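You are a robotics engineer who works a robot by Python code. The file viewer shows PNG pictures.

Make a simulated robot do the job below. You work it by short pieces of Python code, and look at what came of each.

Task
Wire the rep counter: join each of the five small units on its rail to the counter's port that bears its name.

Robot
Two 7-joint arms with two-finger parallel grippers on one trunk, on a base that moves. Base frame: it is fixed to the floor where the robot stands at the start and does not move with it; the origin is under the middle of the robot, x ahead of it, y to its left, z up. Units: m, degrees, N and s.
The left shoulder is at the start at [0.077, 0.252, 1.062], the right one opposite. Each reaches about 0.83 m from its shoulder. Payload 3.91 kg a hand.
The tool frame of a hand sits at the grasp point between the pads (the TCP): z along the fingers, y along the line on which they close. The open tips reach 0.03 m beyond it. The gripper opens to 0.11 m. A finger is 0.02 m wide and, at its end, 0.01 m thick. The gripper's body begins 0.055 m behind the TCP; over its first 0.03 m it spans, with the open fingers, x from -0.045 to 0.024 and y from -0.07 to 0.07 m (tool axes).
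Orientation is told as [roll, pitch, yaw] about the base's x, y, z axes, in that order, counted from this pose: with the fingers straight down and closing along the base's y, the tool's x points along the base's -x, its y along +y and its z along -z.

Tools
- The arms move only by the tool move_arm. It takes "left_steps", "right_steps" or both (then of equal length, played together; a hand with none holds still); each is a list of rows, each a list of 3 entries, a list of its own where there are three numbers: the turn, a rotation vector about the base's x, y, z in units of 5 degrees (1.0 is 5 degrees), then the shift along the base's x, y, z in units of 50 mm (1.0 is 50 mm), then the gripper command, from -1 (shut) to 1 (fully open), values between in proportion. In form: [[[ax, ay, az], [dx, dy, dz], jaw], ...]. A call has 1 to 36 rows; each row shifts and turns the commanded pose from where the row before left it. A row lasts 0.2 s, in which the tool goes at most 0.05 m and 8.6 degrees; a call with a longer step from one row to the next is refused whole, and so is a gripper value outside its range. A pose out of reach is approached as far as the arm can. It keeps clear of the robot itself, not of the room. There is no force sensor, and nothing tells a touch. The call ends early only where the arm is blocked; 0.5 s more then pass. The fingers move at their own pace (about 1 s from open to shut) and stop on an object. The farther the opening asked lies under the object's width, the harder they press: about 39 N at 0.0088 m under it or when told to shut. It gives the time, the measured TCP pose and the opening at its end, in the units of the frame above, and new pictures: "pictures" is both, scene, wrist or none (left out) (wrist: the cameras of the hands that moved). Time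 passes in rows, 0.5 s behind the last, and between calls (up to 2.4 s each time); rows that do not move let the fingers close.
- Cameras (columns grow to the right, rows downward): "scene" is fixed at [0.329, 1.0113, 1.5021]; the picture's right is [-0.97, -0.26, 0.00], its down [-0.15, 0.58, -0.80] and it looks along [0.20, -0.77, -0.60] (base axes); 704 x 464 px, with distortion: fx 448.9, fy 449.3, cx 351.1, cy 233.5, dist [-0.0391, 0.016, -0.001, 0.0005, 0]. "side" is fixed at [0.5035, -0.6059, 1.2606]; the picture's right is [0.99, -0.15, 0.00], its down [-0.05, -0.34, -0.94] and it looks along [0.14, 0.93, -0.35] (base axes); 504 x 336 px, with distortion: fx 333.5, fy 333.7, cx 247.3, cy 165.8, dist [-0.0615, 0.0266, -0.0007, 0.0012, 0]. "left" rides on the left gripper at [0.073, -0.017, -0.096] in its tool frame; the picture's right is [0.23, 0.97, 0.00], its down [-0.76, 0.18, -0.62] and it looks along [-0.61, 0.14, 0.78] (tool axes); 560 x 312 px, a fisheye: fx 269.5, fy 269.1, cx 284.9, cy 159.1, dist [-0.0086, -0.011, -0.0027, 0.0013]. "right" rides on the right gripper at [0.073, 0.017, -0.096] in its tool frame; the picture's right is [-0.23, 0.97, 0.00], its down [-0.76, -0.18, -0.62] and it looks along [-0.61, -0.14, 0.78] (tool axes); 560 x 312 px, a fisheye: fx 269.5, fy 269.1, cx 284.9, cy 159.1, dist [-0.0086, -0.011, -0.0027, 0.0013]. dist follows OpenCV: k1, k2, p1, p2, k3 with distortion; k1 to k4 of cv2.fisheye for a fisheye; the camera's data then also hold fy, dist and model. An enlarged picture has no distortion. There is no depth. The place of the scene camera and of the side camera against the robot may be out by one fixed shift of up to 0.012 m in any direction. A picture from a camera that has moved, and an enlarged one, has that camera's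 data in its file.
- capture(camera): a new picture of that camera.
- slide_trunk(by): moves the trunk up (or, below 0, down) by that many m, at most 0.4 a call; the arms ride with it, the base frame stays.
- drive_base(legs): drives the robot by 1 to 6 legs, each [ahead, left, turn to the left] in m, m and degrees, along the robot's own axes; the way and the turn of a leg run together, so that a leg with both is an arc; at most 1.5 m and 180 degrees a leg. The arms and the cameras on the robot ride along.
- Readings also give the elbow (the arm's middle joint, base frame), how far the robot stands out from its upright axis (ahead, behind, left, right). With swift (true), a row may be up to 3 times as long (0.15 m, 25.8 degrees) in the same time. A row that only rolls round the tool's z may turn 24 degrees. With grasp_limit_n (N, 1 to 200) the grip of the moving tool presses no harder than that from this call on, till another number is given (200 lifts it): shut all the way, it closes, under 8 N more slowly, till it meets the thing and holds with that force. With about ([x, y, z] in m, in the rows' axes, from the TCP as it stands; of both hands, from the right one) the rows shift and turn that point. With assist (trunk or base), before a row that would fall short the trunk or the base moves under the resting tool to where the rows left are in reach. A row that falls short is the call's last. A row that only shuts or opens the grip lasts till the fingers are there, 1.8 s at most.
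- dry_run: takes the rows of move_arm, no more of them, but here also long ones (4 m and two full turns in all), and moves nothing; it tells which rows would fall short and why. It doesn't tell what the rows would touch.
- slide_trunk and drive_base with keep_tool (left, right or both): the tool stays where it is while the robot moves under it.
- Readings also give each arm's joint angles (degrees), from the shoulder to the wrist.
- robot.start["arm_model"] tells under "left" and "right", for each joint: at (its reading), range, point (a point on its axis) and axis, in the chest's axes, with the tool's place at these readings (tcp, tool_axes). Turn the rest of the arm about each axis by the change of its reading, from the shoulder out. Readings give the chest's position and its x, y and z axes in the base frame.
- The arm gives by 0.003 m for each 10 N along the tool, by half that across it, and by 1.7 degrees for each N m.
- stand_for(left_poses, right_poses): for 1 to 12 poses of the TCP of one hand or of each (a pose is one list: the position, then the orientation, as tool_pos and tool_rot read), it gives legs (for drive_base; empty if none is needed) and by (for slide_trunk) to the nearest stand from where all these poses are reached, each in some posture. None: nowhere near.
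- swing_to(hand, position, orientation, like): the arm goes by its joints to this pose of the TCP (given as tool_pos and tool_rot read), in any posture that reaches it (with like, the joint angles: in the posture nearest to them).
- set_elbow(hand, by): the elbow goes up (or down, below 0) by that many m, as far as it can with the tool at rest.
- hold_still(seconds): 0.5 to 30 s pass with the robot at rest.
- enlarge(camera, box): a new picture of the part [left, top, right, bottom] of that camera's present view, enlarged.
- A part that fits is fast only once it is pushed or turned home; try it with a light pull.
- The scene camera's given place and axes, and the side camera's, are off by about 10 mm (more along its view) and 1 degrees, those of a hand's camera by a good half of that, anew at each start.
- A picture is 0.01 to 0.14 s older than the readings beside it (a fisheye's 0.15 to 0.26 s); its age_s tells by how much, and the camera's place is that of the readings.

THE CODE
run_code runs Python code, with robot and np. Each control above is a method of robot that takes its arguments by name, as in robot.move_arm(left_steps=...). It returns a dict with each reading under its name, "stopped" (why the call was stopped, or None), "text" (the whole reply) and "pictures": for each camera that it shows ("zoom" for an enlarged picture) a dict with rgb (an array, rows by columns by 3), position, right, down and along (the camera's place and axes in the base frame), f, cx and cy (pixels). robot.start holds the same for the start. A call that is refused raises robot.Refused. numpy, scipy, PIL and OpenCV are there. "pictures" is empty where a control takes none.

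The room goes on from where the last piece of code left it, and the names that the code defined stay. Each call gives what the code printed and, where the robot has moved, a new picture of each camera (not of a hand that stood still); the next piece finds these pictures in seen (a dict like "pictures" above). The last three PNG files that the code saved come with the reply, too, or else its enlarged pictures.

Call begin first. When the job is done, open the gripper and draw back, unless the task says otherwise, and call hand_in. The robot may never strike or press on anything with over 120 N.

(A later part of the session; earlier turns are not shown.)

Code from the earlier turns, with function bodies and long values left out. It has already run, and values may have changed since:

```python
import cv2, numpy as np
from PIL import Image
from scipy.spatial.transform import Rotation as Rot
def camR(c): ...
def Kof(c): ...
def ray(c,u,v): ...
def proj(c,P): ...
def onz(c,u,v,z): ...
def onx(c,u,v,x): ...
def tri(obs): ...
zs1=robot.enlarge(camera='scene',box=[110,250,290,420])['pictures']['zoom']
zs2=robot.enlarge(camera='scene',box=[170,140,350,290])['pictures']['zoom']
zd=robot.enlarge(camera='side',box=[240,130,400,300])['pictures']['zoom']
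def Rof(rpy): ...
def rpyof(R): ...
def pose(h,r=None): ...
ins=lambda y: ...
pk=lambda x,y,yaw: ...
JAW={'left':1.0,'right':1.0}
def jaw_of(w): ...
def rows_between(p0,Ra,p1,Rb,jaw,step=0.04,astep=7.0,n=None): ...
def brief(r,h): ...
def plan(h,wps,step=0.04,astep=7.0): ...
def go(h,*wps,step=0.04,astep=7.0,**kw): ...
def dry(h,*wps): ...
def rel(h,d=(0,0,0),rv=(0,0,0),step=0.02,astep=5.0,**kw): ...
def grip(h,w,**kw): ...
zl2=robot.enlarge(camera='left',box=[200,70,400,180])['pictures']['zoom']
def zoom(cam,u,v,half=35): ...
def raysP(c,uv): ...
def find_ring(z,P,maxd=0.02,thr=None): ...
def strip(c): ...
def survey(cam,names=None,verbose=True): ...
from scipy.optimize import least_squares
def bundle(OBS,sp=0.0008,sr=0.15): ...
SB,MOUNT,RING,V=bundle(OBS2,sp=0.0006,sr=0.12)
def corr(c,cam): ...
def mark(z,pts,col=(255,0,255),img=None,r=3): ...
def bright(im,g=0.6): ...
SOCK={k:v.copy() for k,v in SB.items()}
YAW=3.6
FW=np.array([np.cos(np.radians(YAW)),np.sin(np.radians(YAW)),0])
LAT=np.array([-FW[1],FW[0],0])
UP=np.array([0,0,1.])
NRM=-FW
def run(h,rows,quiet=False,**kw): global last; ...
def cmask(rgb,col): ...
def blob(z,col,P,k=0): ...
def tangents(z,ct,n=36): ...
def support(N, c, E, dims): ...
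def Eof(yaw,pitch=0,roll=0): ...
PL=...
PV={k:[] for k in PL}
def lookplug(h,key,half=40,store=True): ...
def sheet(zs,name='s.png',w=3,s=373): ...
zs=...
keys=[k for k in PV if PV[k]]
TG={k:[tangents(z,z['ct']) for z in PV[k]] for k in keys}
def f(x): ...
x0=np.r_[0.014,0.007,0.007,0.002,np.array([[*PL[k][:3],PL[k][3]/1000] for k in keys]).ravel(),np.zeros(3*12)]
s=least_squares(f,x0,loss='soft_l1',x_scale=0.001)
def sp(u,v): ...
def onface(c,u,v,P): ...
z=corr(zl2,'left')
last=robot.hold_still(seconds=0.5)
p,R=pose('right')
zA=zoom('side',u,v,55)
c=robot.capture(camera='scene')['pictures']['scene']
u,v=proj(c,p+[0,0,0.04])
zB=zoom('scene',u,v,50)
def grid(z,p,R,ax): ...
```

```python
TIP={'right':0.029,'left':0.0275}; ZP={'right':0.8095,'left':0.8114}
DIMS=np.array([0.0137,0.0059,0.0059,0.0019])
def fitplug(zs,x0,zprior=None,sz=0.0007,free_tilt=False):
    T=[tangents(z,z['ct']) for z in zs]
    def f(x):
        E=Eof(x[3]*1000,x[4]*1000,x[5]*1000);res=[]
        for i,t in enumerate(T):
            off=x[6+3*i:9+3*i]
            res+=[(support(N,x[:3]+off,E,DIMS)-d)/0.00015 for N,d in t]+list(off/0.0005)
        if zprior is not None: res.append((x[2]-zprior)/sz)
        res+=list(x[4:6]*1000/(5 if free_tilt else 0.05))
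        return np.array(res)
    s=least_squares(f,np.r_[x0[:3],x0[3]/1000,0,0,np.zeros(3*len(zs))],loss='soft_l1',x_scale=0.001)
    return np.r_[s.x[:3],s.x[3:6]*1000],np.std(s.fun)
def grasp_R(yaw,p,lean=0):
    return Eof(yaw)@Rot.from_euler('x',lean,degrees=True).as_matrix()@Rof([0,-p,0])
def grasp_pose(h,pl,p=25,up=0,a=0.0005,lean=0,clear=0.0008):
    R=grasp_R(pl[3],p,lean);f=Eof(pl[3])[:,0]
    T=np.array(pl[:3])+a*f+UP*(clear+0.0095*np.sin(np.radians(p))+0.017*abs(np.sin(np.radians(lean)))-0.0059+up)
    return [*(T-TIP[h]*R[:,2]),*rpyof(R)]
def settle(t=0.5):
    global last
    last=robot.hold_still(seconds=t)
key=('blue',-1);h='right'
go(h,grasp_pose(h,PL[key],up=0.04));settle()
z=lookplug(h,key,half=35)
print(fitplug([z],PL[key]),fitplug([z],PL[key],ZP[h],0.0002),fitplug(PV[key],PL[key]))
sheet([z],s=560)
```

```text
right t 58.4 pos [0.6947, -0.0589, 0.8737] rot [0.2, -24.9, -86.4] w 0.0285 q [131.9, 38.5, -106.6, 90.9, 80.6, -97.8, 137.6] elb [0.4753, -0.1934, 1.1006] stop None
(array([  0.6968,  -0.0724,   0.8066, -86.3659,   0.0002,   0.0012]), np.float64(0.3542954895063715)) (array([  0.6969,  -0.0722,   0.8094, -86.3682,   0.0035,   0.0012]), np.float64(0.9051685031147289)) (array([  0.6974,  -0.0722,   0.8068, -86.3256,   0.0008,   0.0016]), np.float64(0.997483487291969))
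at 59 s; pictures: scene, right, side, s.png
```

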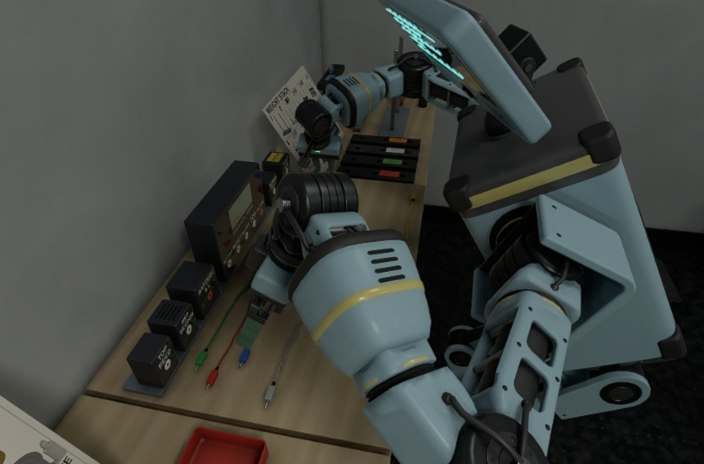

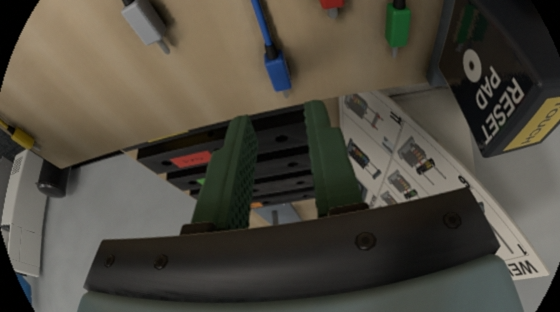

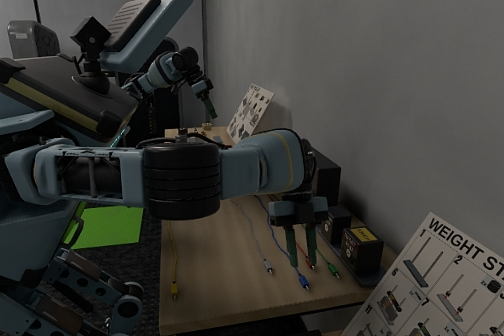

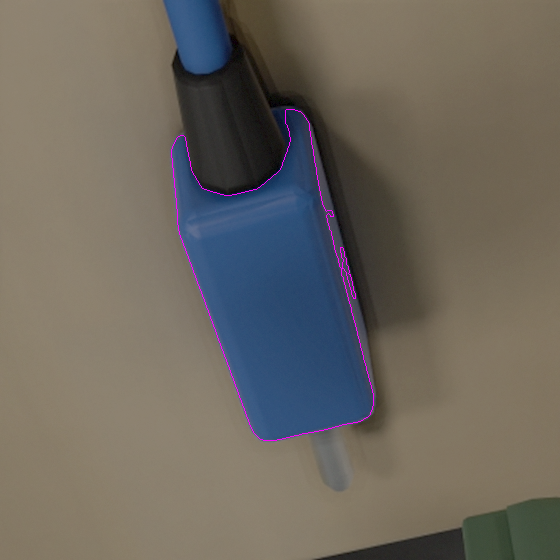

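```python
g=grasp_pose(h,PL[key],p=0,up=0.04); g[1]-=0.0
go(h,g);settle();z2=lookplug(h,key,half=35);lookplug(h,('red',-1),half=35);lookplug(h,('green',-1),half=35)
go(h,grasp_pose(h,PL[key],up=0.02));settle();z3=lookplug(h,key,half=35)
def joint(keys):
    TG={k:[tangents(z,z['ct']) for z in PV[k]] for k in keys};nv=sum(len(t) for t in TG.values())
    def f(x):
        dims=x[:4];res=[];j=4+4*len(keys)
        for i,k in enumerate(keys):
            c=x[4+4*i:7+4*i];E=Eof(x[7+4*i]*1000)
            for t in TG[k]:
                off=x[j:j+3];j+=3
                res+=[(support(N,c+off,E,dims)-d)/0.0003 for N,d in t]+list(off/0.0005)
        return np.array(res)
    x0=np.r_[0.014,0.006,0.006,0.002,np.array([[*PL[k][:3],PL[k][3]/1000] for k in keys]).ravel(),np.zeros(3*nv)]
    s=least_squares(f,x0,x_scale=0.001)
    print('dims',s.x[:4]*1000,np.std(s.fun))
    for i,k in enumerate(keys): print(k,s.x[4+4*i:7+4*i],s.x[7+4*i]*1000)
    print(s.x[4+4*len(keys):].reshape(-1,3))
joint([('blue',-1),('red',-1),('green',-1)]);joint([('blue',1),('red',1),('green',1)])
sheet([z2,z3],s=500)
```

```text
right t 60.1 pos [0.6986, -0.0724, 0.8707] rot [-0.2, 0.0, -86.3] w 0.0285 q [126.9, 48.7, -96.7, 87.5, 93.3, -87.0, 125.1] elb [0.44, -0.24, 1.078] stop None
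('red', -1) out 321.5491506266558 -0.6328789267539889
right t 61.7 pos [0.696, -0.0594, 0.8564] rot [-0.2, -24.8, -86.3] w 0.0285 q [130.7, 37.8, -108.2, 90.0, 80.1, -95.7, 137.9] elb [0.4765, -0.1909, 1.0918] stop None
dims [13.5982  5.8163  5.7897  1.7111] 0.5168025189536207
('blue', -1) [ 0.6971 -0.0716  0.8075] -86.30583485443758
('red', -1) [ 0.731  -0.0133  0.809 ] -86.48179750219539
('green', -1) [ 0.7722 -0.0453  0.8081] -86.38558878208211
[[ 0.0004 -0.0004  0.0007]
 [ 0.0002 -0.0003 -0.0003]
 [-0.0003 -0.     -0.0002]
 [ 0.0002  0.0001  0.0002]
 [-0.0005  0.0006 -0.0004]
 [ 0.     -0.0002  0.0005]
 [-0.      0.0002 -0.0005]
 [ 0.0001 -0.0001  0.0006]
 [-0.     -0.0001 -0.0003]
 [-0.0001  0.0001 -0.0003]]
dims [13.539   5.7919  5.8758  1.8344] 0.5757413455308156
('blue', 1) [0.6555 0.5589 0.8121] 93.92884374143578
('red', 1) [0.6909 0.6171 0.8113] 93.59197096265719
('green', 1) [0.7303 0.5854 0.8114] 93.84232399860903
[[ 0.0002  0.0003  0.0003]
 [-0.0002 -0.0003 -0.0003]
 [ 0.0002 -0.      0.0003]
 [-0.0002  0.     -0.0003]
 [ 0.0001  0.      0.0003]
 [-0.0001 -0.     -0.0003]]
at 62 s; pictures: scene, right, side, s.png
```

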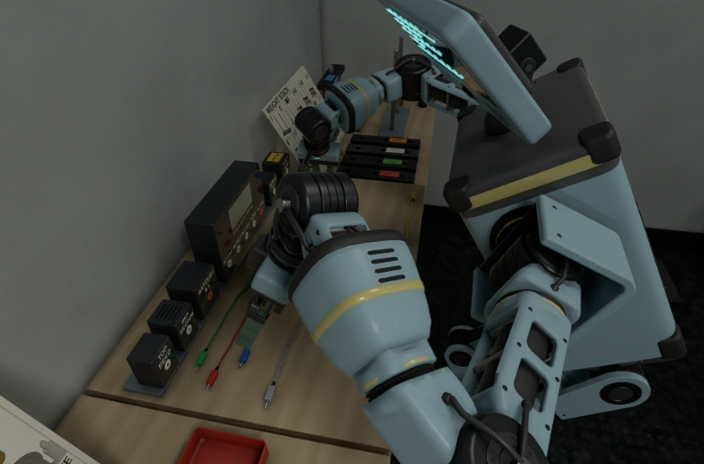

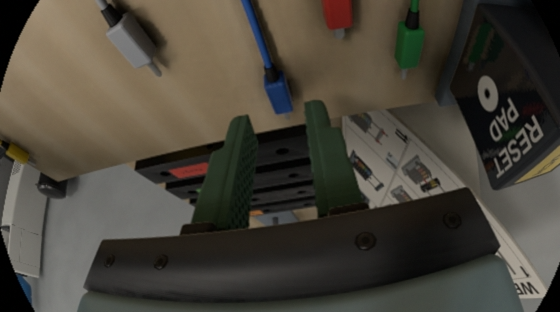

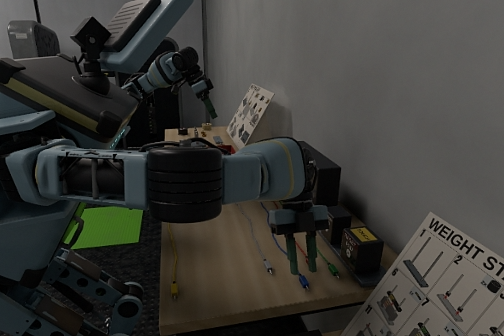

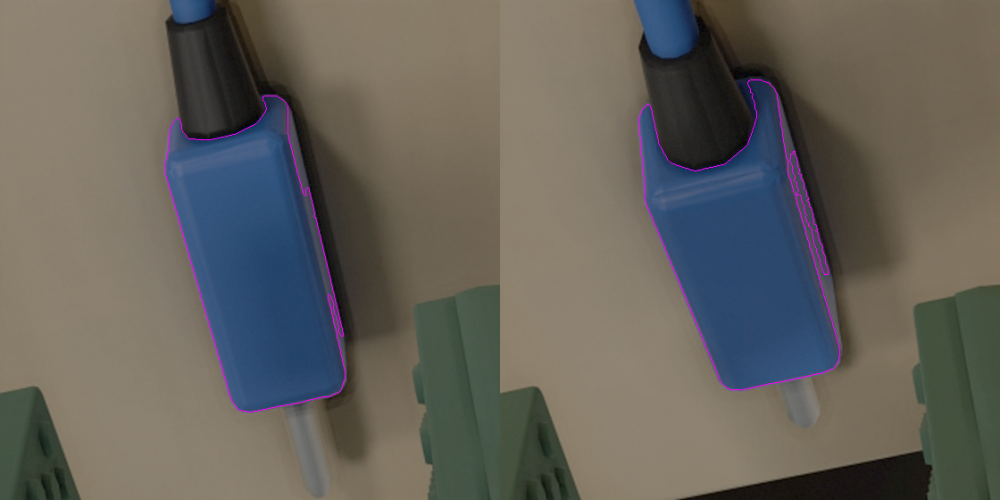

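```python
DIMS=np.array([0.0136,0.0058,0.0058,0.0018]);ZP['right']=0.808
PL[key]=[0.6971,-0.0716,0.808,-86.35]
def intool(h,P):
    p,R=pose(h);return R.T@(np.array(P[:3])-p)
go(h,grasp_pose(h,PL[key],up=0.004),step=0.01);settle()
zs=[]
for i in range(4):
    z=lookplug(h,key,half=35,store=False);x,e=fitplug([z],PL[key]);p,R=pose(h)
    print(i,'plug',x[:4],round(e,2),'plug-TCP',x[:3]-p,'tool',intool(h,x));zs.append(z)
    if i<3: rel(h,(0,0,-0.001));settle()
sheet([zs[0],zs[-1]],s=500)
```

```text
right t 62.8 pos [0.6969, -0.0601, 0.836] rot [-0.3, -25.3, -86.3] w 0.0285 q [128.7, 37.4, -108.7, 89.5, 78.5, -94.3, 138.6] elb [0.4814, -0.1883, 1.0817] stop None
0 plug [  0.6964  -0.0703   0.8083 -86.1549] 0.59 plug-TCP [-0.0006 -0.0105 -0.0281] tool [ 0.0026 -0.0011  0.0299]
right t 63.8 pos [0.6961, -0.0603, 0.8366] rot [-0.2, -25.3, -86.3] w 0.0285 q [128.7, 37.4, -108.6, 89.5, 78.4, -94.2, 138.6] elb [0.4814, -0.1883, 1.0817] stop None
1 plug [  0.6972  -0.0719   0.8075 -86.2234] 0.5 plug-TCP [ 0.001  -0.0117 -0.0288] tool [0.0017 0.0004 0.031 ]
right t 64.9 pos [0.6972, -0.0599, 0.8339] rot [-0.3, -25.3, -86.3] w 0.0285 q [128.5, 37.4, -108.7, 89.5, 78.3, -94.1, 138.7] elb [0.4808, -0.1912, 1.0799] stop None
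2 plug [  0.6966  -0.0711   0.808  -86.1534] 0.49 plug-TCP [-0.0006 -0.0113 -0.0259] tool [ 0.0009 -0.0011  0.0283]
right t 65.9 pos [0.6975, -0.0599, 0.8331] rot [-0.3, -25.3, -86.3] w 0.0285 q [128.4, 37.4, -108.7, 89.4, 78.2, -94.0, 138.7] elb [0.4765, -0.1905, 1.0819] stop None
3 plug [  0.6966  -0.0724   0.8074 -86.2329] 0.52 plug-TCP [-0.0009 -0.0126 -0.0257] tool [-0.0003 -0.0015  0.0285]
at 66 s; pictures: scene, right, side, s.png
```

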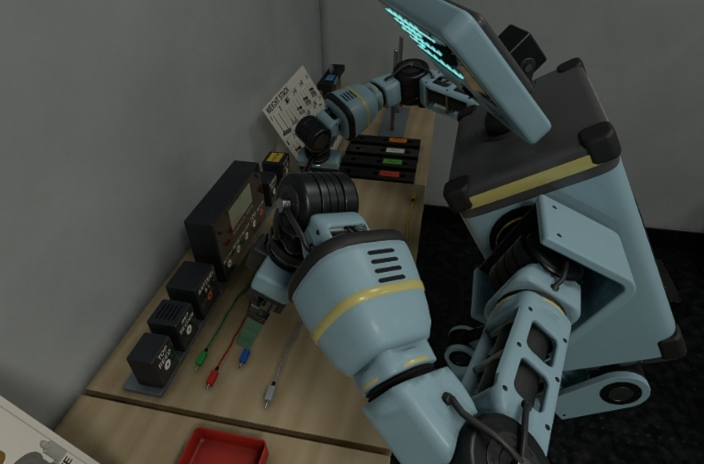

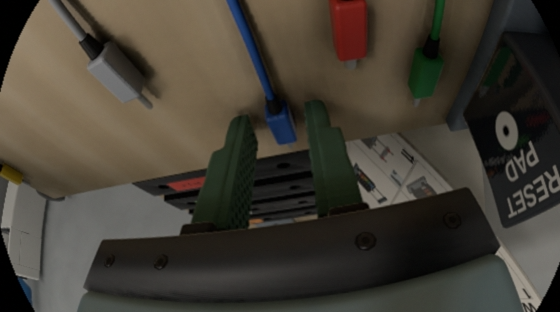

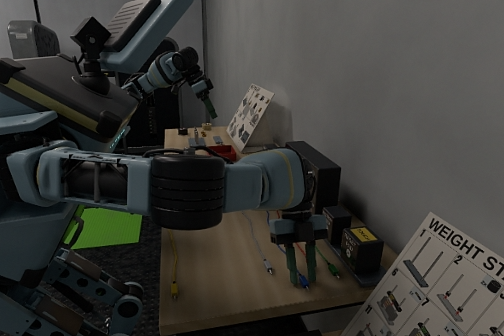

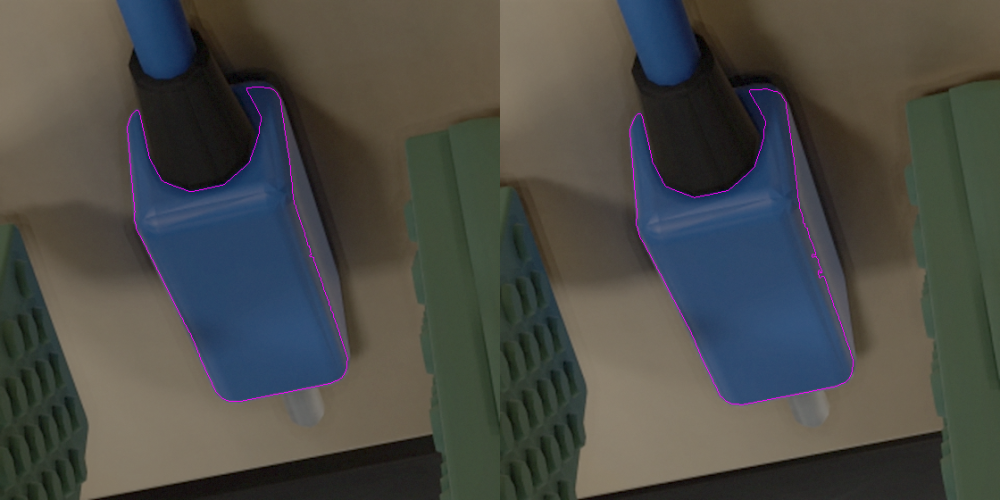

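```python
def nominal(h):
    s=1 if h=='right' else -1
    az=np.arctan2(0.017,0.073)*s;t=np.radians(38.6)
    al=np.array([-np.sin(t)*np.cos(az),-np.sin(t)*np.sin(az),np.cos(t)]);ri=np.array([-np.sin(az),np.cos(az),0]);do=np.cross(al,ri)
    return dict(position=np.array([0.073,0.017*s,-0.096]),right=ri,down=do,along=al)
print(nominal('right'),nominal('left'))
def tc(z,h,R=None,p=None):
    # camera placed by the fixed mount; in the tool frame, or on a tool at (R,p)
    d=dict(z);d.update(nominal(h));d=corr(d,h)
    if R is not None:
        d['position']=R@d['position']+(0 if p is None else p)
        for k in('right','down','along'): d[k]=R@d[k]
    return d
def cmask(rgb,col):
    im=cv2.GaussianBlur(rgb,(0,0),1.0).astype(np.float32)+2;r,g,b=im[...,0],im[...,1],im[...,2]
    if col=='green': m=(g>1.18*r)&(g>1.2*b)&(g>22)
    elif col=='red': m=(r>1.6*g)&(r>28)
    elif col=='blue': m=(b>1.12*r)&(b>1.1*g)&(b>25)
    elif col=='yellow': m=(g>2.2*b)&(r>2.4*b)&(r>30)
    elif col=='grey': m=(b>0.9*r)&(b<1.3*r)&(b>30)&(abs(g-b)<0.2*b)
    return cv2.morphologyEx(m.astype(np.uint8),cv2.MORPH_OPEN,np.ones((3,3),np.uint8))
Rg=grasp_R(-86.35,25)
def relplug(z,h,Rg,col,yaw,x0=None,k=0):
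    c=tc(z,h,Rg);P=Rg@np.array([0,0,0.029]) if x0 is None else x0
    c['ct']=blob(c,col,P,k);x,e=fitplug([c],[*P,yaw]);return x,e,c
for z in zs:
    x,e,c=relplug(z,h,Rg,'blue',-86.35);print(x[:4],e,proj(c,x[:3])-[c['cx'],c['cy']])
for i in range(3):
    rel(h,(0,0,-0.001),quiet=True);settle()
    z=lookplug(h,key,half=35,store=False);x,e,c=relplug(z,h,Rg,'blue',-86.35);print(x[:4],e,proj(c,x[:3])-[c['cx'],c['cy']]);zs.append(c)
sheet(zs[-3:],s=400)
```

```text
{'position': array([ 0.073,  0.017, -0.096]), 'right': array([-0.2268,  0.9739,  0.    ]), 'down': array([-0.7612, -0.1773, -0.6239]), 'along': array([-0.6076, -0.1415,  0.7815])} {'position': array([ 0.073, -0.017, -0.096]), 'right': array([0.2268, 0.9739, 0.    ]), 'down': array([-0.7612,  0.1773, -0.6239]), 'along': array([-0.6076,  0.1415,  0.7815])}
[  0.0007  -0.0119  -0.0289 -85.9913] 0.6072671899592901 [ -30.1749 -315.8524]
[  0.0006  -0.0119  -0.0278 -85.9973] 0.5055824887096567 [ -29.9511 -303.391 ]
[  0.0006  -0.0121  -0.0264 -86.0076] 0.5268479845188299 [ -27.1218 -286.5206]
[  0.0006  -0.012   -0.0254 -85.9728] 0.5679152123992515 [ -25.5681 -274.6185]
[  0.0007  -0.0121  -0.0254 -86.0695] 0.5280739521073345 [ -25.3002 -274.5373]
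[  0.0007  -0.0121  -0.0239 -86.0527] 0.5032766090747496 [ -22.573  -257.2164]
[  0.0006  -0.0122  -0.0239 -86.0031] 0.5633385885279436 [ -23.3552 -255.1348]
at 69 s; pictures: scene, side, s.png
```

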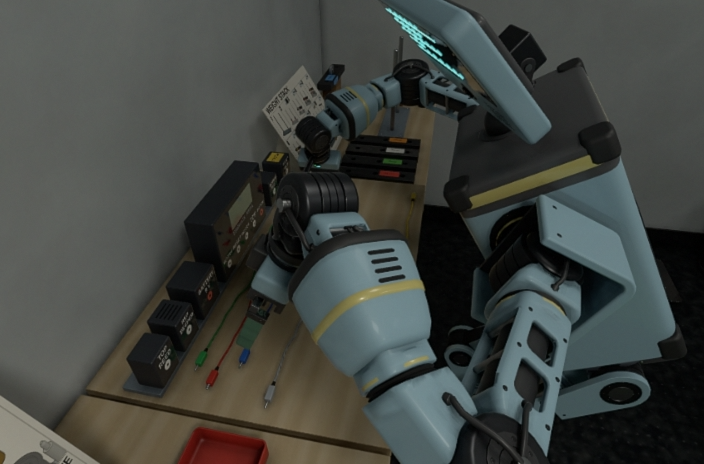

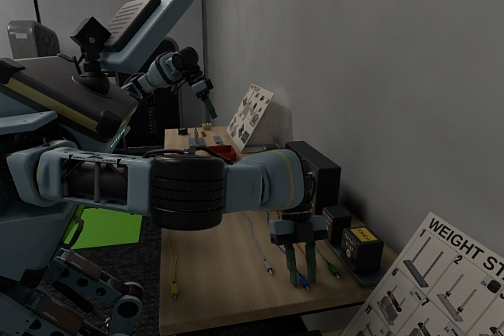

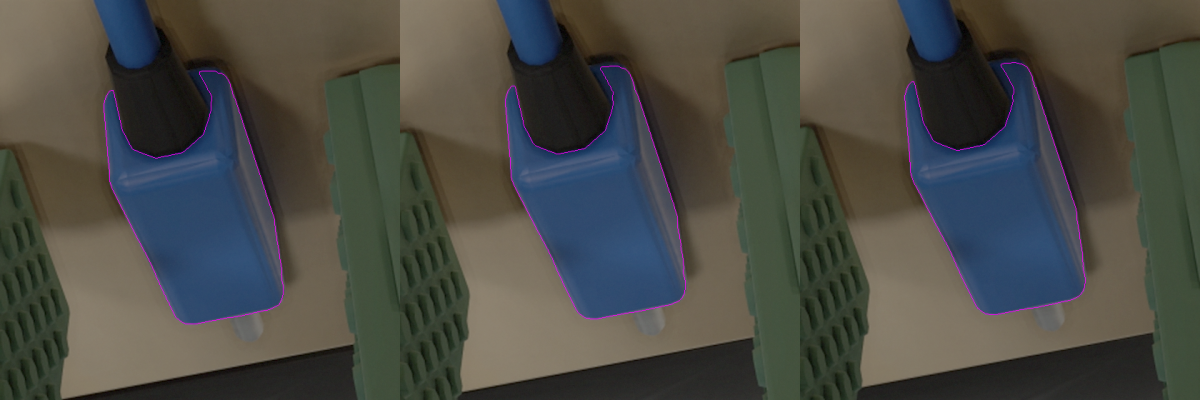

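```python
rel(h,(0,0,0.001));settle()
z=lookplug(h,key,half=35,store=False);x,e,c0=relplug(z,h,Rg,'blue',-86.35);print(x[:4],e)
grip(h,0.0);settle()
z1=zoom(h,284,125,35)
rel(h,(0,0,0.04),step=0.01);settle()
z2=zoom(h,284,125,35)
sheet([c0,z1,z2],s=420)
```

```text
right t 69.5 pos [0.6968, -0.0599, 0.8315] rot [0.0, -25.3, -86.3] w 0.0284 q [128.2, 37.3, -108.7, 89.4, 78.0, -93.9, 138.8] elb [0.4782, -0.1898, 1.0791] stop None
[  0.0007  -0.0122  -0.0238 -86.0876] 0.5158536684581325
right t 70.8 pos [0.6967, -0.0598, 0.8315] rot [-0.1, -25.3, -86.3] w 0.0106 q [128.2, 37.3, -108.7, 89.4, 78.1, -94.0, 138.8] elb [0.4782, -0.1898, 1.0791] stop None
right t 72.5 pos [0.6962, -0.0591, 0.8718] rot [0.1, -25.2, -86.3] w 0.0106 q [131.4, 38.1, -106.3, 90.3, 80.1, -98.0, 137.4] elb [0.4761, -0.1935, 1.0976] stop None
at 73 s; pictures: scene, right, side, s.png
```

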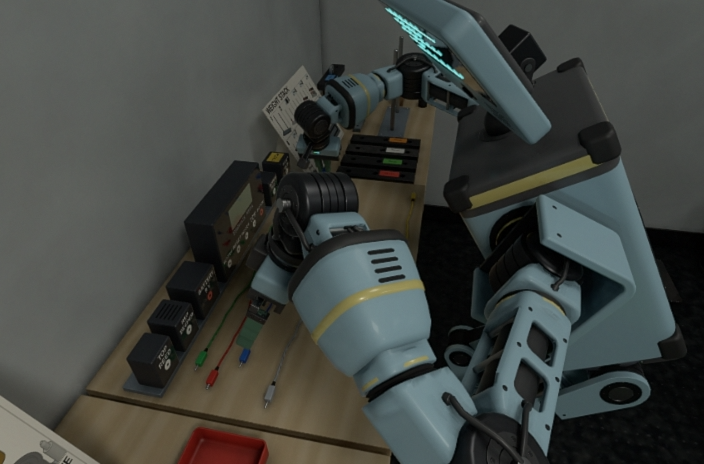

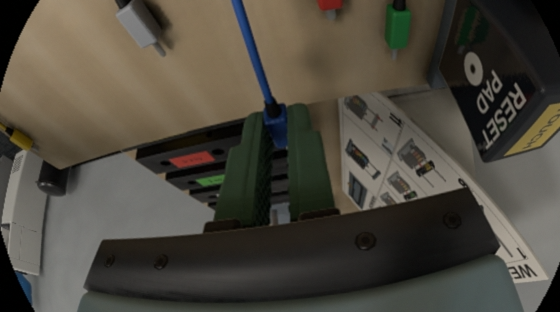

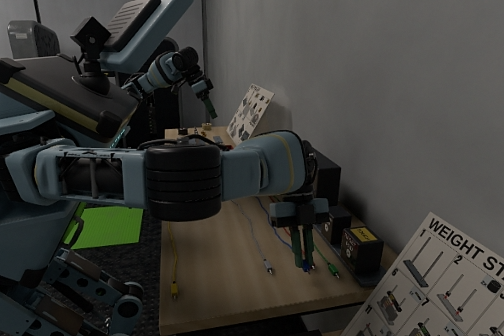

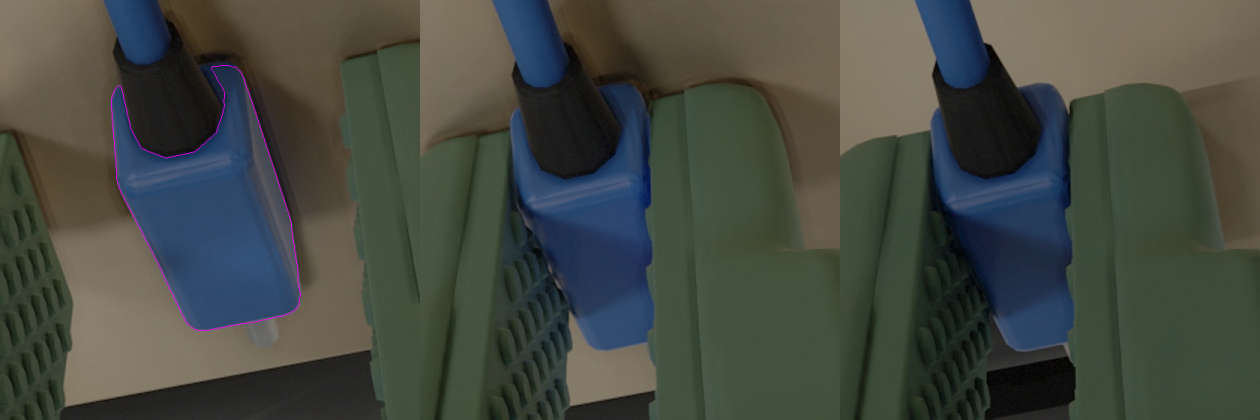

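```python
def outline(c,cen,E,pin=0.014,rp=0.00175,img=None,col=(255,255,0)):
    im=bright(c['rgb']).copy() if img is None else img
    rng=np.random.default_rng(0);u=rng.normal(size=(400,3));u/=np.linalg.norm(u,axis=1)[:,None]
    pts=np.vstack([np.sign(u)*(DIMS[:3]-DIMS[3])+u*DIMS[3]])
    uv=proj(c,cen+pts@E.T);hull=cv2.convexHull((uv*16).astype(np.int32));cv2.polylines(im,[hull],True,col,1,cv2.LINE_AA,4)
    pts=np.c_[np.where(u[:,0]>0,DIMS[0]+pin-rp+u[:,0]*rp,DIMS[0]),u[:,1:]*rp]
    uv=proj(c,cen+pts@E.T);hull=cv2.convexHull((uv*16).astype(np.int32));cv2.polylines(im,[hull],True,(0,255,255),1,cv2.LINE_AA,4)
    return im
HELD={}
cen=Rg.T@x[:3];E=Rg.T@Eof(-86.35);print(cen,E)
HELD[h]=dict(c=cen,E=E,col='blue',pin=0.014)
def heldfit(z,h,c0,E0,col,k=0):
    c=tc(z,h);ct=blob(c,col,c0,k);T=tangents(c,ct,72)
    def f(x,T):
        E=Rot.from_rotvec([0,x[3]*1000,0],degrees=True).as_matrix()@E0
        return np.array([(support(N,c0+x[:3],E,DIMS)-d) for N,d in T])
    x=np.zeros(4)
    for thr in(0.0012,0.0006,0.0003):
        r=f(x,T);Ts=[t for t,ri in zip(T,r) if ri<thr]
        s=least_squares(lambda x:np.r_[f(x,Ts)/0.00015,x[:3]/0.0007,x[3]*1000/2],x,loss='soft_l1',x_scale=0.001);x=s.x
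    print('held shift mm',x[:3]*1000,'pitch',round(x[3]*1000,2),'n',len(Ts),'rms',round(np.std(f(x,Ts))*1000,3))
    return c0+x[:3],Rot.from_rotvec([0,x[3]*1000,0],degrees=True).as_matrix()@E0
c2,E2=heldfit(z2,h,cen,E,'blue')
sheet([outline(tc(z2,h),cen,E),outline(tc(z2,h),c2,E2)],s=560)
def insert_pose(h,name,gap,dy=0,dz=0):
    H=HELD[h];R=Eof(YAW)@H['E'].T
    tip=H['c']+H['E'][:,0]*(DIMS[0]+H['pin'])
    return [*(SOCK[name]-FW*gap+LAT*dy+UP*dz-R@tip),*rpyof(R)]
print(insert_pose(h,'pBEEP',0.03))
dry(h,[0.66,0.0,0.92,0,-25,-75],[0.66,0.15,0.93,0,-25,-35],[0.68,0.30,0.91,0,-25,0],insert_pose(h,'pBEEP',0.03));
```

```text
[-0.001  -0.0001  0.0267] [[-0.9063  0.     -0.4226]
 [-0.      1.      0.    ]
 [ 0.4226 -0.     -0.9063]]
Traceback (most recent call last):
  File "code23", line 24, in <module>
    c2,E2=heldfit(z2,h,cen,E,'blue')
          ~~~~~~~^^^^^^^^^^^^^^^^^^^
  File "code23", line 14, in heldfit
    c=tc(z,h);ct=blob(c,col,c0,k);T=tangents(c,ct,72)
                                    ~~~~~~~~^^^^^^^^^
  File "code15", line 27, in tangents
    e=np.array([np.cos(a),np.sin(a)]);s=(ct@e).max()+0.5
                                         ~~^~
ValueError: matmul: Input operand 0 does not have enough dimensions (has 0, gufunc core with signature (n?,k),(k,m?)->(n?,m?) requires 1)
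at 73 s; pictures: none, as the robot has not moved
```

```python
m=cmask(z2['rgb'],'blue');n,lab,st,ce=cv2.connectedComponentsWithStats(m);print(st,z2['f'],z2['rgb'][350,240],z2['rgb'][420,260],cv2.distanceTransform(m,cv2.DIST_L2,3).max())
sheet([np.dstack([m*255]*3),outline(tc(z2,h),cen,E)],s=560)
```

```text
[[     0      0    560    560 273719]
 [   100      0     96    118   7631]
 [   121    112    192    358  32241]
 [   239    331      3      3      9]] 2089.0 [ 7 13 26] [13 28 55] 50.615
at 73 s; pictures: s.png
```

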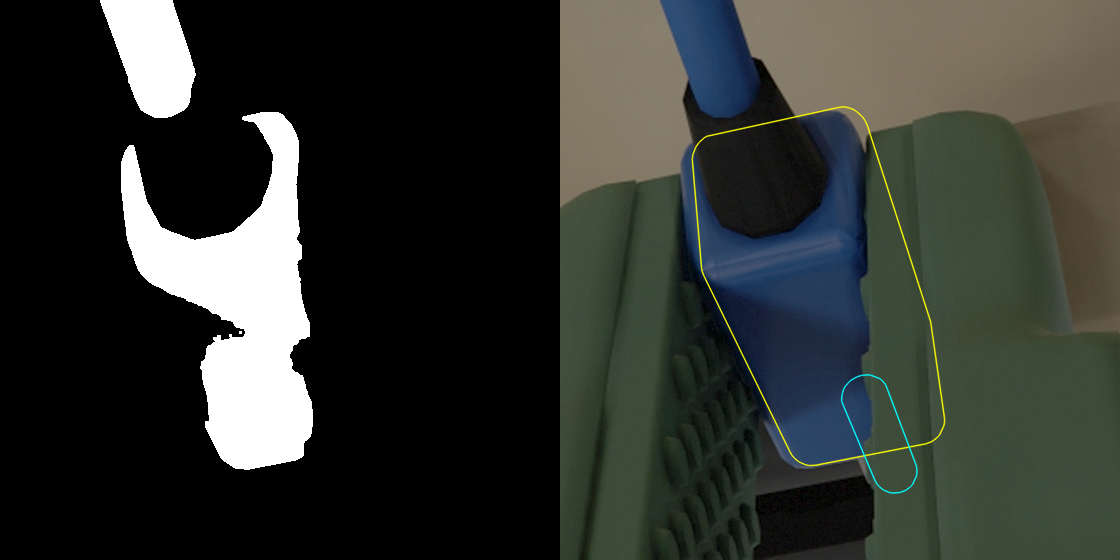

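```python
def cmask(rgb,col):
    im=cv2.GaussianBlur(rgb,(0,0),1.0).astype(np.float32)+2;r,g,b=im[...,0],im[...,1],im[...,2]
    if col=='green': m=(g>1.18*r)&(g>1.2*b)&(g>22)
    elif col=='green2': m=(g>2.0*r)&(g>1.5*b)&(g>16)
    elif col=='red': m=(r>1.6*g)&(r>18)
    elif col=='blue': m=((b>1.12*r)&(b>1.1*g)&(b>25))|((b>1.7*r)&(b>1.3*g)&(b>14))
    elif col=='yellow': m=(g>2.2*b)&(r>2.4*b)&(r>20)
    elif col=='grey': m=(b>0.9*r)&(b<1.3*r)&(b>30)&(abs(g-b)<0.2*b)
    return cv2.morphologyEx(m.astype(np.uint8),cv2.MORPH_OPEN,np.ones((3,3),np.uint8))
def blob(z,col,P,k=0):
    m=cmask(z['rgb'],col)
    if k: m=cv2.morphologyEx(m,cv2.MORPH_OPEN,cv2.getStructuringElement(cv2.MORPH_ELLIPSE,(k,k)))
    n,lab,st,ce=cv2.connectedComponentsWithStats(m)
    dist=np.linalg.norm(P-z['position']);exp=(z['f']/dist)**2*0.014*0.02
    uv=proj(z,P);best=None
    dt=cv2.distanceTransform(m,cv2.DIST_L2,3)
    for i in range(1,n):
        if st[i,4]<0.25*exp or dt[lab==i].max()<0.0028*z['f']/dist: continue
        d=np.linalg.norm(ce[i]-uv)
        if best is None or d<best[0]: best=(d,i)
    if best is None: return None
    cs,_=cv2.findContours((lab==best[1]).astype(np.uint8),cv2.RETR_EXTERNAL,cv2.CHAIN_APPROX_NONE)
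    return cs[0][:,0,:].astype(float)
c2,E2=heldfit(z2,h,cen+[0,-0.0006,0],E,'blue');print(c2)
HELD[h].update(c=c2,E=E2)
sheet([outline(tc(z2,h),c2,E2)],s=560)
def insert_pose(h,name,gap,dy=0,dz=0):
    H=HELD[h];R=Eof(YAW)@H['E'].T
    tip=H['c']+H['E'][:,0]*(DIMS[0]+H['pin'])
    return [*(SOCK[name]-FW*gap+LAT*dy+UP*dz-R@tip),*rpyof(R)]
print(insert_pose(h,'pBEEP',0.03))
dry(h,[0.66,0.0,0.92,0,-25,-75],[0.66,0.15,0.93,0,-25,-35],[0.68,0.30,0.91,0,-25,0],insert_pose(h,'pBEEP',0.03));
```

```text
held shift mm [-0.2327 -0.2215  0.1262] pitch -0.2 n 53 rms 0.074
[-0.0012 -0.0009  0.0269]
[np.float64(0.7155433026851695), np.float64(0.26179221671955905), np.float64(0.8699143127298827), np.float64(3.975693351829396e-16), np.float64(-24.803215676604932), np.float64(3.6)]
every row is in reach
at 73 s; pictures: scene, side, s.png
```

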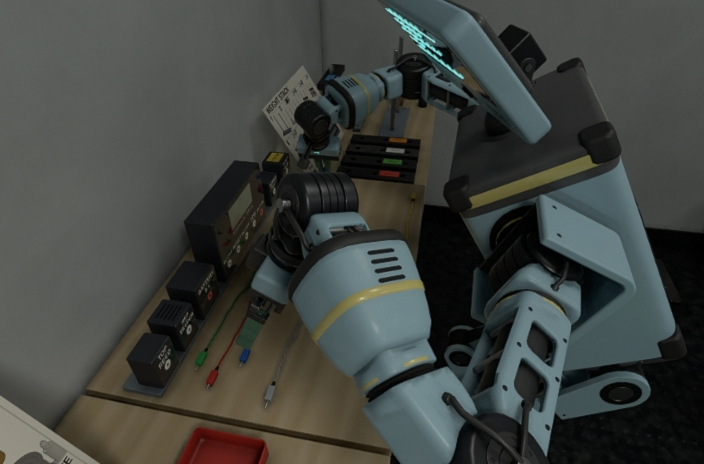

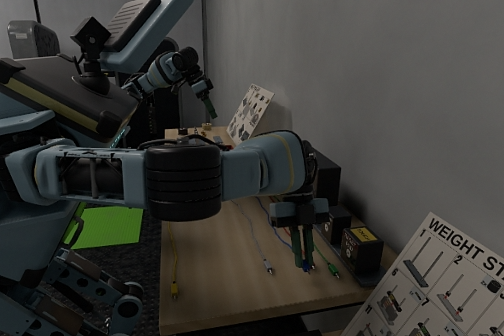

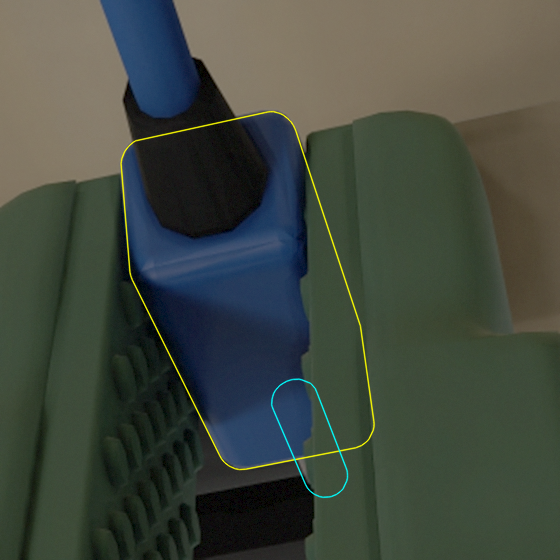

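```python
go(h,[0.68,-0.02,0.91,0,-25,-70],[0.68,0.12,0.93,0,-25,-25],[0.69,0.30,0.91,0,-25,3.6],step=0.025,astep=6)
```

```text
right t 77.2 pos [0.6904, 0.2993, 0.9108] rot [0.2, -25.2, 3.3] w 0.0106 q [133.3, 3.7, -99.0, 85.3, 76.4, -77.7, 81.2] elb [0.5279, -0.001, 1.1139] stop None
at 77 s; pictures: scene, right, side
```

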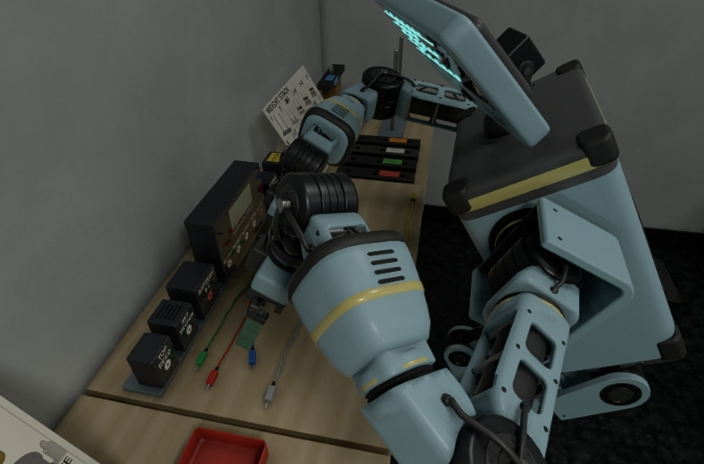

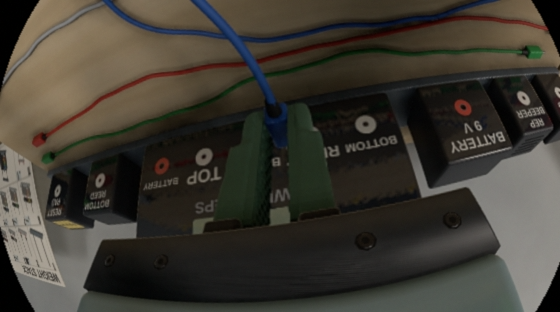

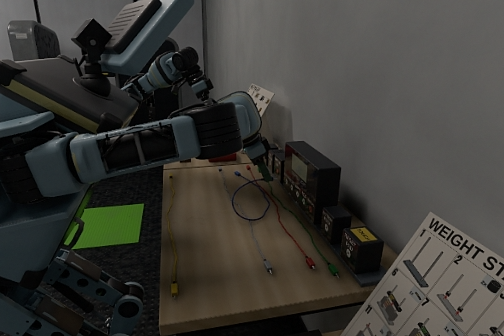

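```python
def locate(h,names=None,show=False):
    c=robot.capture(camera=h)['pictures'][h];cc=corr(c,h);obs=[];zs=[]
    for k in (names or SOCK):
        u,v=proj(cc,SOCK[k])
        if not(25<u<535 and 15<v<195) or np.linalg.norm(SOCK[k]-cc['position'])>0.30: continue
        z=corr(zoom(h,u,v,35),h);b=find_ring(z,SOCK[k],0.008)
        if b and 0.0083<b[1]<0.0095:
            d=b[0]-z['position'];t=tc(z,h);obs.append((k,camR(t).T@camR(z)@d/np.linalg.norm(d),b[1]/np.linalg.norm(d)))
    t=tc(c,h);Rp=camR(cc).T@camR(t);pp=cc['position']-Rp@t['position']
    def f(x):
        R=Rot.from_rotvec(x[3:]).as_matrix()@Rp;o=pp+x[:3]+R@t['position'];res=list(x[:3]/0.003)+list(x[3:]/np.radians(0.25))
        for k,d,rd in obs:
            q=R.T@(SOCK[k]-o);res+=list((q/np.linalg.norm(q)-d)/0.0006)
        return np.array(res)
    s=least_squares(f,np.zeros(6),x_scale=0.001)
    R=Rot.from_rotvec(s.x[3:]).as_matrix()@Rp;p=pp+s.x[:3]
    print(' rings',[o[0] for o in obs],'corr mm',(s.x[:3]*1000).round(1),'deg',np.degrees(s.x[3:]).round(2),'rms',np.std(s.fun[6:]).round(2) if obs else None)
    return p,R
def offset(h,name,pR=None):
    p,R=pR or locate(h);H=HELD[h];tip=p+R@(H['c']+H['E'][:,0]*(DIMS[0]+H['pin']));ax=R@H['E'][:,0]
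    d=tip-SOCK[name];o=np.array([d@FW,d@LAT,d@UP])
    print(' tip-socket mm (fwd,left,up)',(o*1000).round(2),'axis yaw,pitch',np.degrees([ax@LAT,ax@UP]).round(2))
    return o,p,R
def ringpts(name,r=0.0088): return SOCK[name]+r*(np.outer(np.cos(np.arange(48)*np.pi/24),LAT)+np.outer(np.sin(np.arange(48)*np.pi/24),UP))
def view(h,name,p,R,half=40):
    z=zoom(h,284,135,half);c=tc(z,h,R,p);H=HELD[h]
    im=outline(c,p+R@H['c'],R@H['E'],H['pin'],0.00175 if H['pin']>0.012 else 0.00275)
    for r in(0.0088,0.002): cv2.polylines(im,[(proj(c,ringpts(name,r))*16).astype(np.int32)],True,(255,0,255),1,cv2.LINE_AA,4)
    return im,z
go(h,insert_pose(h,'pBEEP',0.04),insert_pose(h,'pBEEP',0.010),step=0.015);settle()
o,p,R=offset(h,'pBEEP')
im,z=view(h,'pBEEP',p,R)
c=robot.capture(camera='side')['pictures']['side'];u,v=proj(c,SOCK['pBEEP']-FW*0.015);zA=zoom('side',u,v,28)
sheet([im,zA],s=600)
```

```text
right t 79.0 pos [0.7345, 0.2643, 0.8684] rot [0.1, -24.7, 3.9] w 0.0106 q [129.5, 6.7, -101.9, 79.6, 75.0, -72.0, 73.5] elb [0.5333, -0.0181, 1.09] stop None
 rings ['pBATT', 'pRESET', 'pBOTTOM', 'uBATT'] corr mm [0.4 0.5 0.4] deg [-0.02 -0.    0.04] rms 0.22
 tip-socket mm (fwd,left,up) [-10.92   2.48  -0.14] axis yaw,pitch [ 0.25 -0.22]
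at 79 s; pictures: scene, right, side, s.png
```

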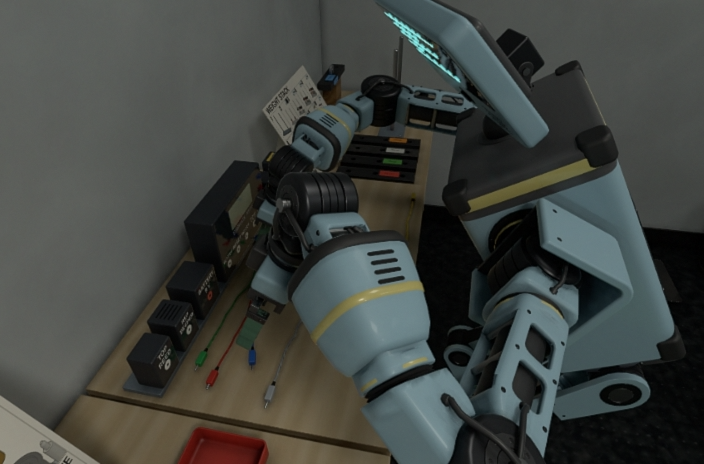

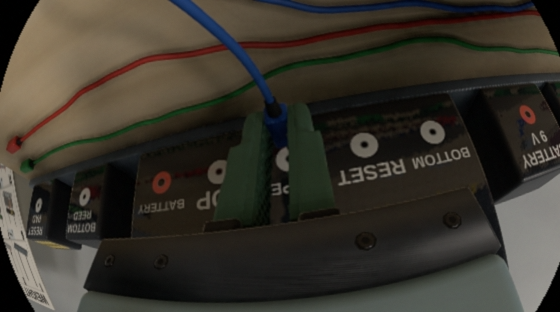

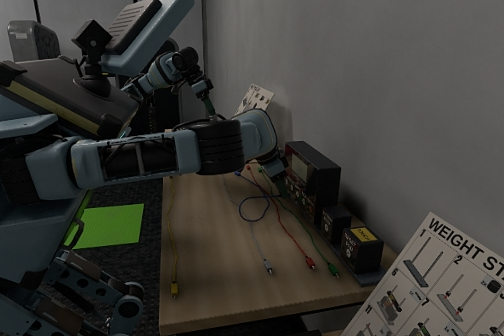

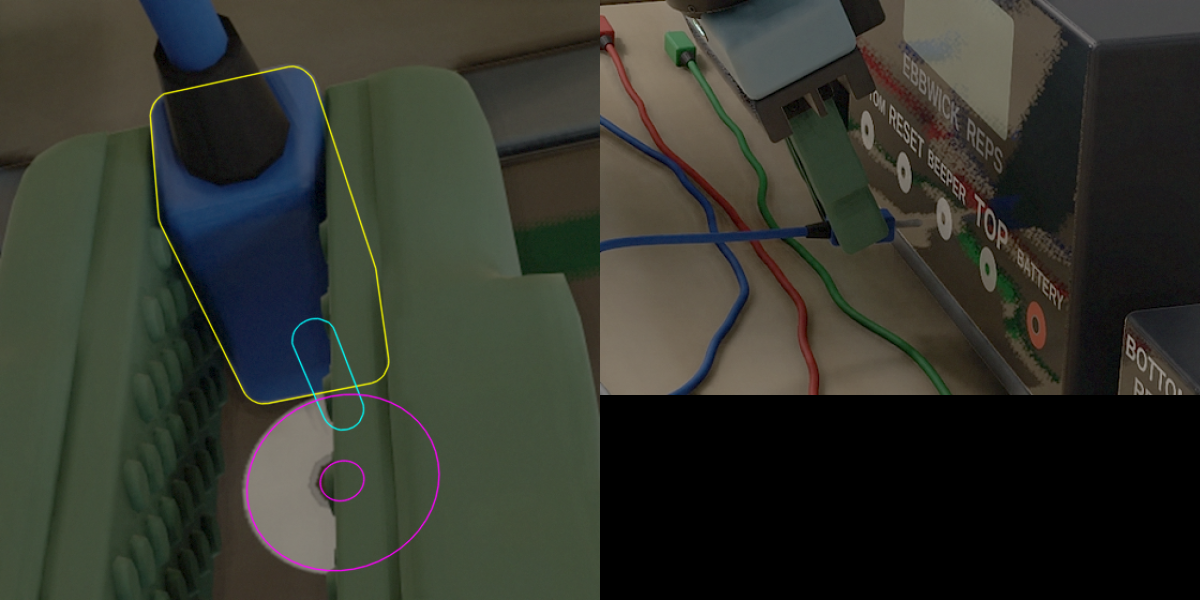

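```python
def fitcam(obs):
    def f(x):
        res=list(x[:3]/0.012)+list(x[3:]/0.02)
        for z,uv,P in obs:
            MOUNT['tmp']=x;res+=list((proj(corr(z,'tmp'),P)-uv)/1.0)
        return np.array(res)
    s=least_squares(f,np.zeros(6),x_scale=0.001,loss='soft_l1');print(s.x,s.fun[6:].round(1));return s.x
def ringblob(z,uv,rad):
    g=cv2.GaussianBlur(z['rgb'].max(axis=2).astype(np.float32),(0,0),0.7)
    u,v=int(round(uv[0])),int(round(uv[1]));w=g[max(0,v-rad):v+rad,max(0,u-rad):u+rad]
    m=(g>0.5*(np.percentile(w,97)+np.percentile(w,20))).astype(np.uint8)
    cs,_=cv2.findContours(m,cv2.RETR_EXTERNAL,cv2.CHAIN_APPROX_NONE)
    cs=[c for c in cs if cv2.contourArea(c)>20]
    ce=[np.array([cv2.moments(c)['m10'],cv2.moments(c)['m01']])/cv2.moments(c)['m00'] for c in cs]
    return min(ce,key=lambda c:np.linalg.norm(c-uv))
pc=lambda c,e:np.array([*PL[(c,e)][:2],0.8095])
ob=[(zd,ringblob(zd,uv,10),SOCK[k]) for k,uv in [('uRESET',(306,238)),('uBOTTOM',(262,188)),('pBATT',(231,152)),('pTOP',(219,138)),('pBEEP',(207,124)),('pRESET',(196,111)),('pBOTTOM',(185,99))]]
ob+=[(zd,np.array(uv),pc(*k)) for k,uv in [(('green',-1),(276,270)),(('red',-1),(232,257)),(('blue',-1),(219,294)),(('green',1),(134,76)),(('red',1),(112,73)),(('blue',1),(99,84))]]
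MOUNT['side']=fitcam(ob)
ob=[(zs2,ringblob(zs2,uv,12),SOCK[k]) for k,uv in [('uRESET',(435,96)),('uBOTTOM',(397,157)),('pBATT',(358,221)),('pTOP',(336,256)),('pBEEP',(312,294)),('pRESET',(287,334)),('pBOTTOM',(260,378))]]
ob+=[(zs1,ringblob(zs1,uv,14),SOCK[k]) for k,uv in [('uBATT',(382,122)),('uBEEP',(325,212)),('uTOP',(266,308))]]
ob+=[(zs2,np.array(uv),pc(*k)) for k,uv in [(('green',-1),(470,133)),(('red',-1),(500,157)),(('blue',-1),(553,129))]]+[(zs1,np.array(uv),pc(*k)) for k,uv in [(('green',1),(358,290)),(('red',1),(386,343)),(('blue',1),(473,283))]]
MOUNT['scene']=fitcam(ob)
def fixedview(cam,name,h=None,p=None,R=None,sc=4,wmm=0.04):
    c=corr(robot.capture(camera=cam)['pictures'][cam],cam);P=SOCK[name]-FW*0.018;u,v=proj(c,P)
    z=corr(zoom(cam,u,v,25),cam);u,v=proj(z,P);hw=int(wmm*z['f']/np.linalg.norm(P-z['position']));l,t=max(0,int(u)-hw),max(0,int(v)-hw)
    sc=560/(2*hw);d=dict(z);d['rgb']=cv2.resize(z['rgb'][t:t+2*hw,l:l+2*hw],(560,560),interpolation=cv2.INTER_CUBIC)
    d['f']=z['f']*sc;d['cx']=(z['cx']-l+0.5)*sc-0.5;d['cy']=(z['cy']-t+0.5)*sc-0.5
    im=bright(d['rgb']).copy()
    if h:
        H=HELD[h];im=outline(d,p+R@H['c'],R@H['E'],H['pin'],0.00175 if H['pin']>0.012 else 0.00275)
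    cv2.polylines(im,[(proj(d,ringpts(name))*16).astype(np.int32)],True,(255,0,255),1,cv2.LINE_AA,4)
    return im,d
def fmove(h,f=0,l=0,u=0,step=0.005,**kw): 
    rel(h,FW*f+LAT*l+UP*u,step=step,quiet=True,**kw);settle()
fmove(h,-0.003-o[0],-o[1],-o[2])
o,p,R=offset(h,'pBEEP')
im,z=view(h,'pBEEP',p,R);im2,d=fixedview('side','pBEEP',h,p,R)
sheet([im,im2,d],s=500)
```

```text
[ 0.0077 -0.0157 -0.0046 -0.0001 -0.0106  0.0338] [ 0.5  0.3  0.5  0.4  0.4  0.1  0.6  0.1  0.7 -0.1  0.6 -0.1  0.6 -0.1 -1.  -0.7 -1.4 -0.4 -0.   0.  -1.   0.4 -0.7 -0.3 -0.7  0.4]
[-0.0016 -0.008   0.0012 -0.0171  0.0004 -0.007 ] [ 0.1  0.2  0.1  0.1 -0.3  0.2 -0.5 -0.  -0.8  0.1 -0.9 -0.1 -1.3  0.1 -0.9  0.1 -0.5 -0.5  0.6 -2.   1.5 -0.2  0.7 -0.8  0.3  0.6  0.4  1.1  0.9
 -0.6  0.7  1.3]
 rings ['uBOTTOM', 'pBATT', 'pRESET', 'pBOTTOM'] corr mm [-0.6  0.8  1.4] deg [-0.1  -0.01 -0.  ] rms 0.15
 tip-socket mm (fwd,left,up) [-3.08 -0.8   0.04] axis yaw,pitch [ 0.21 -0.2 ]
at 81 s; pictures: scene, right, side, s.png
```

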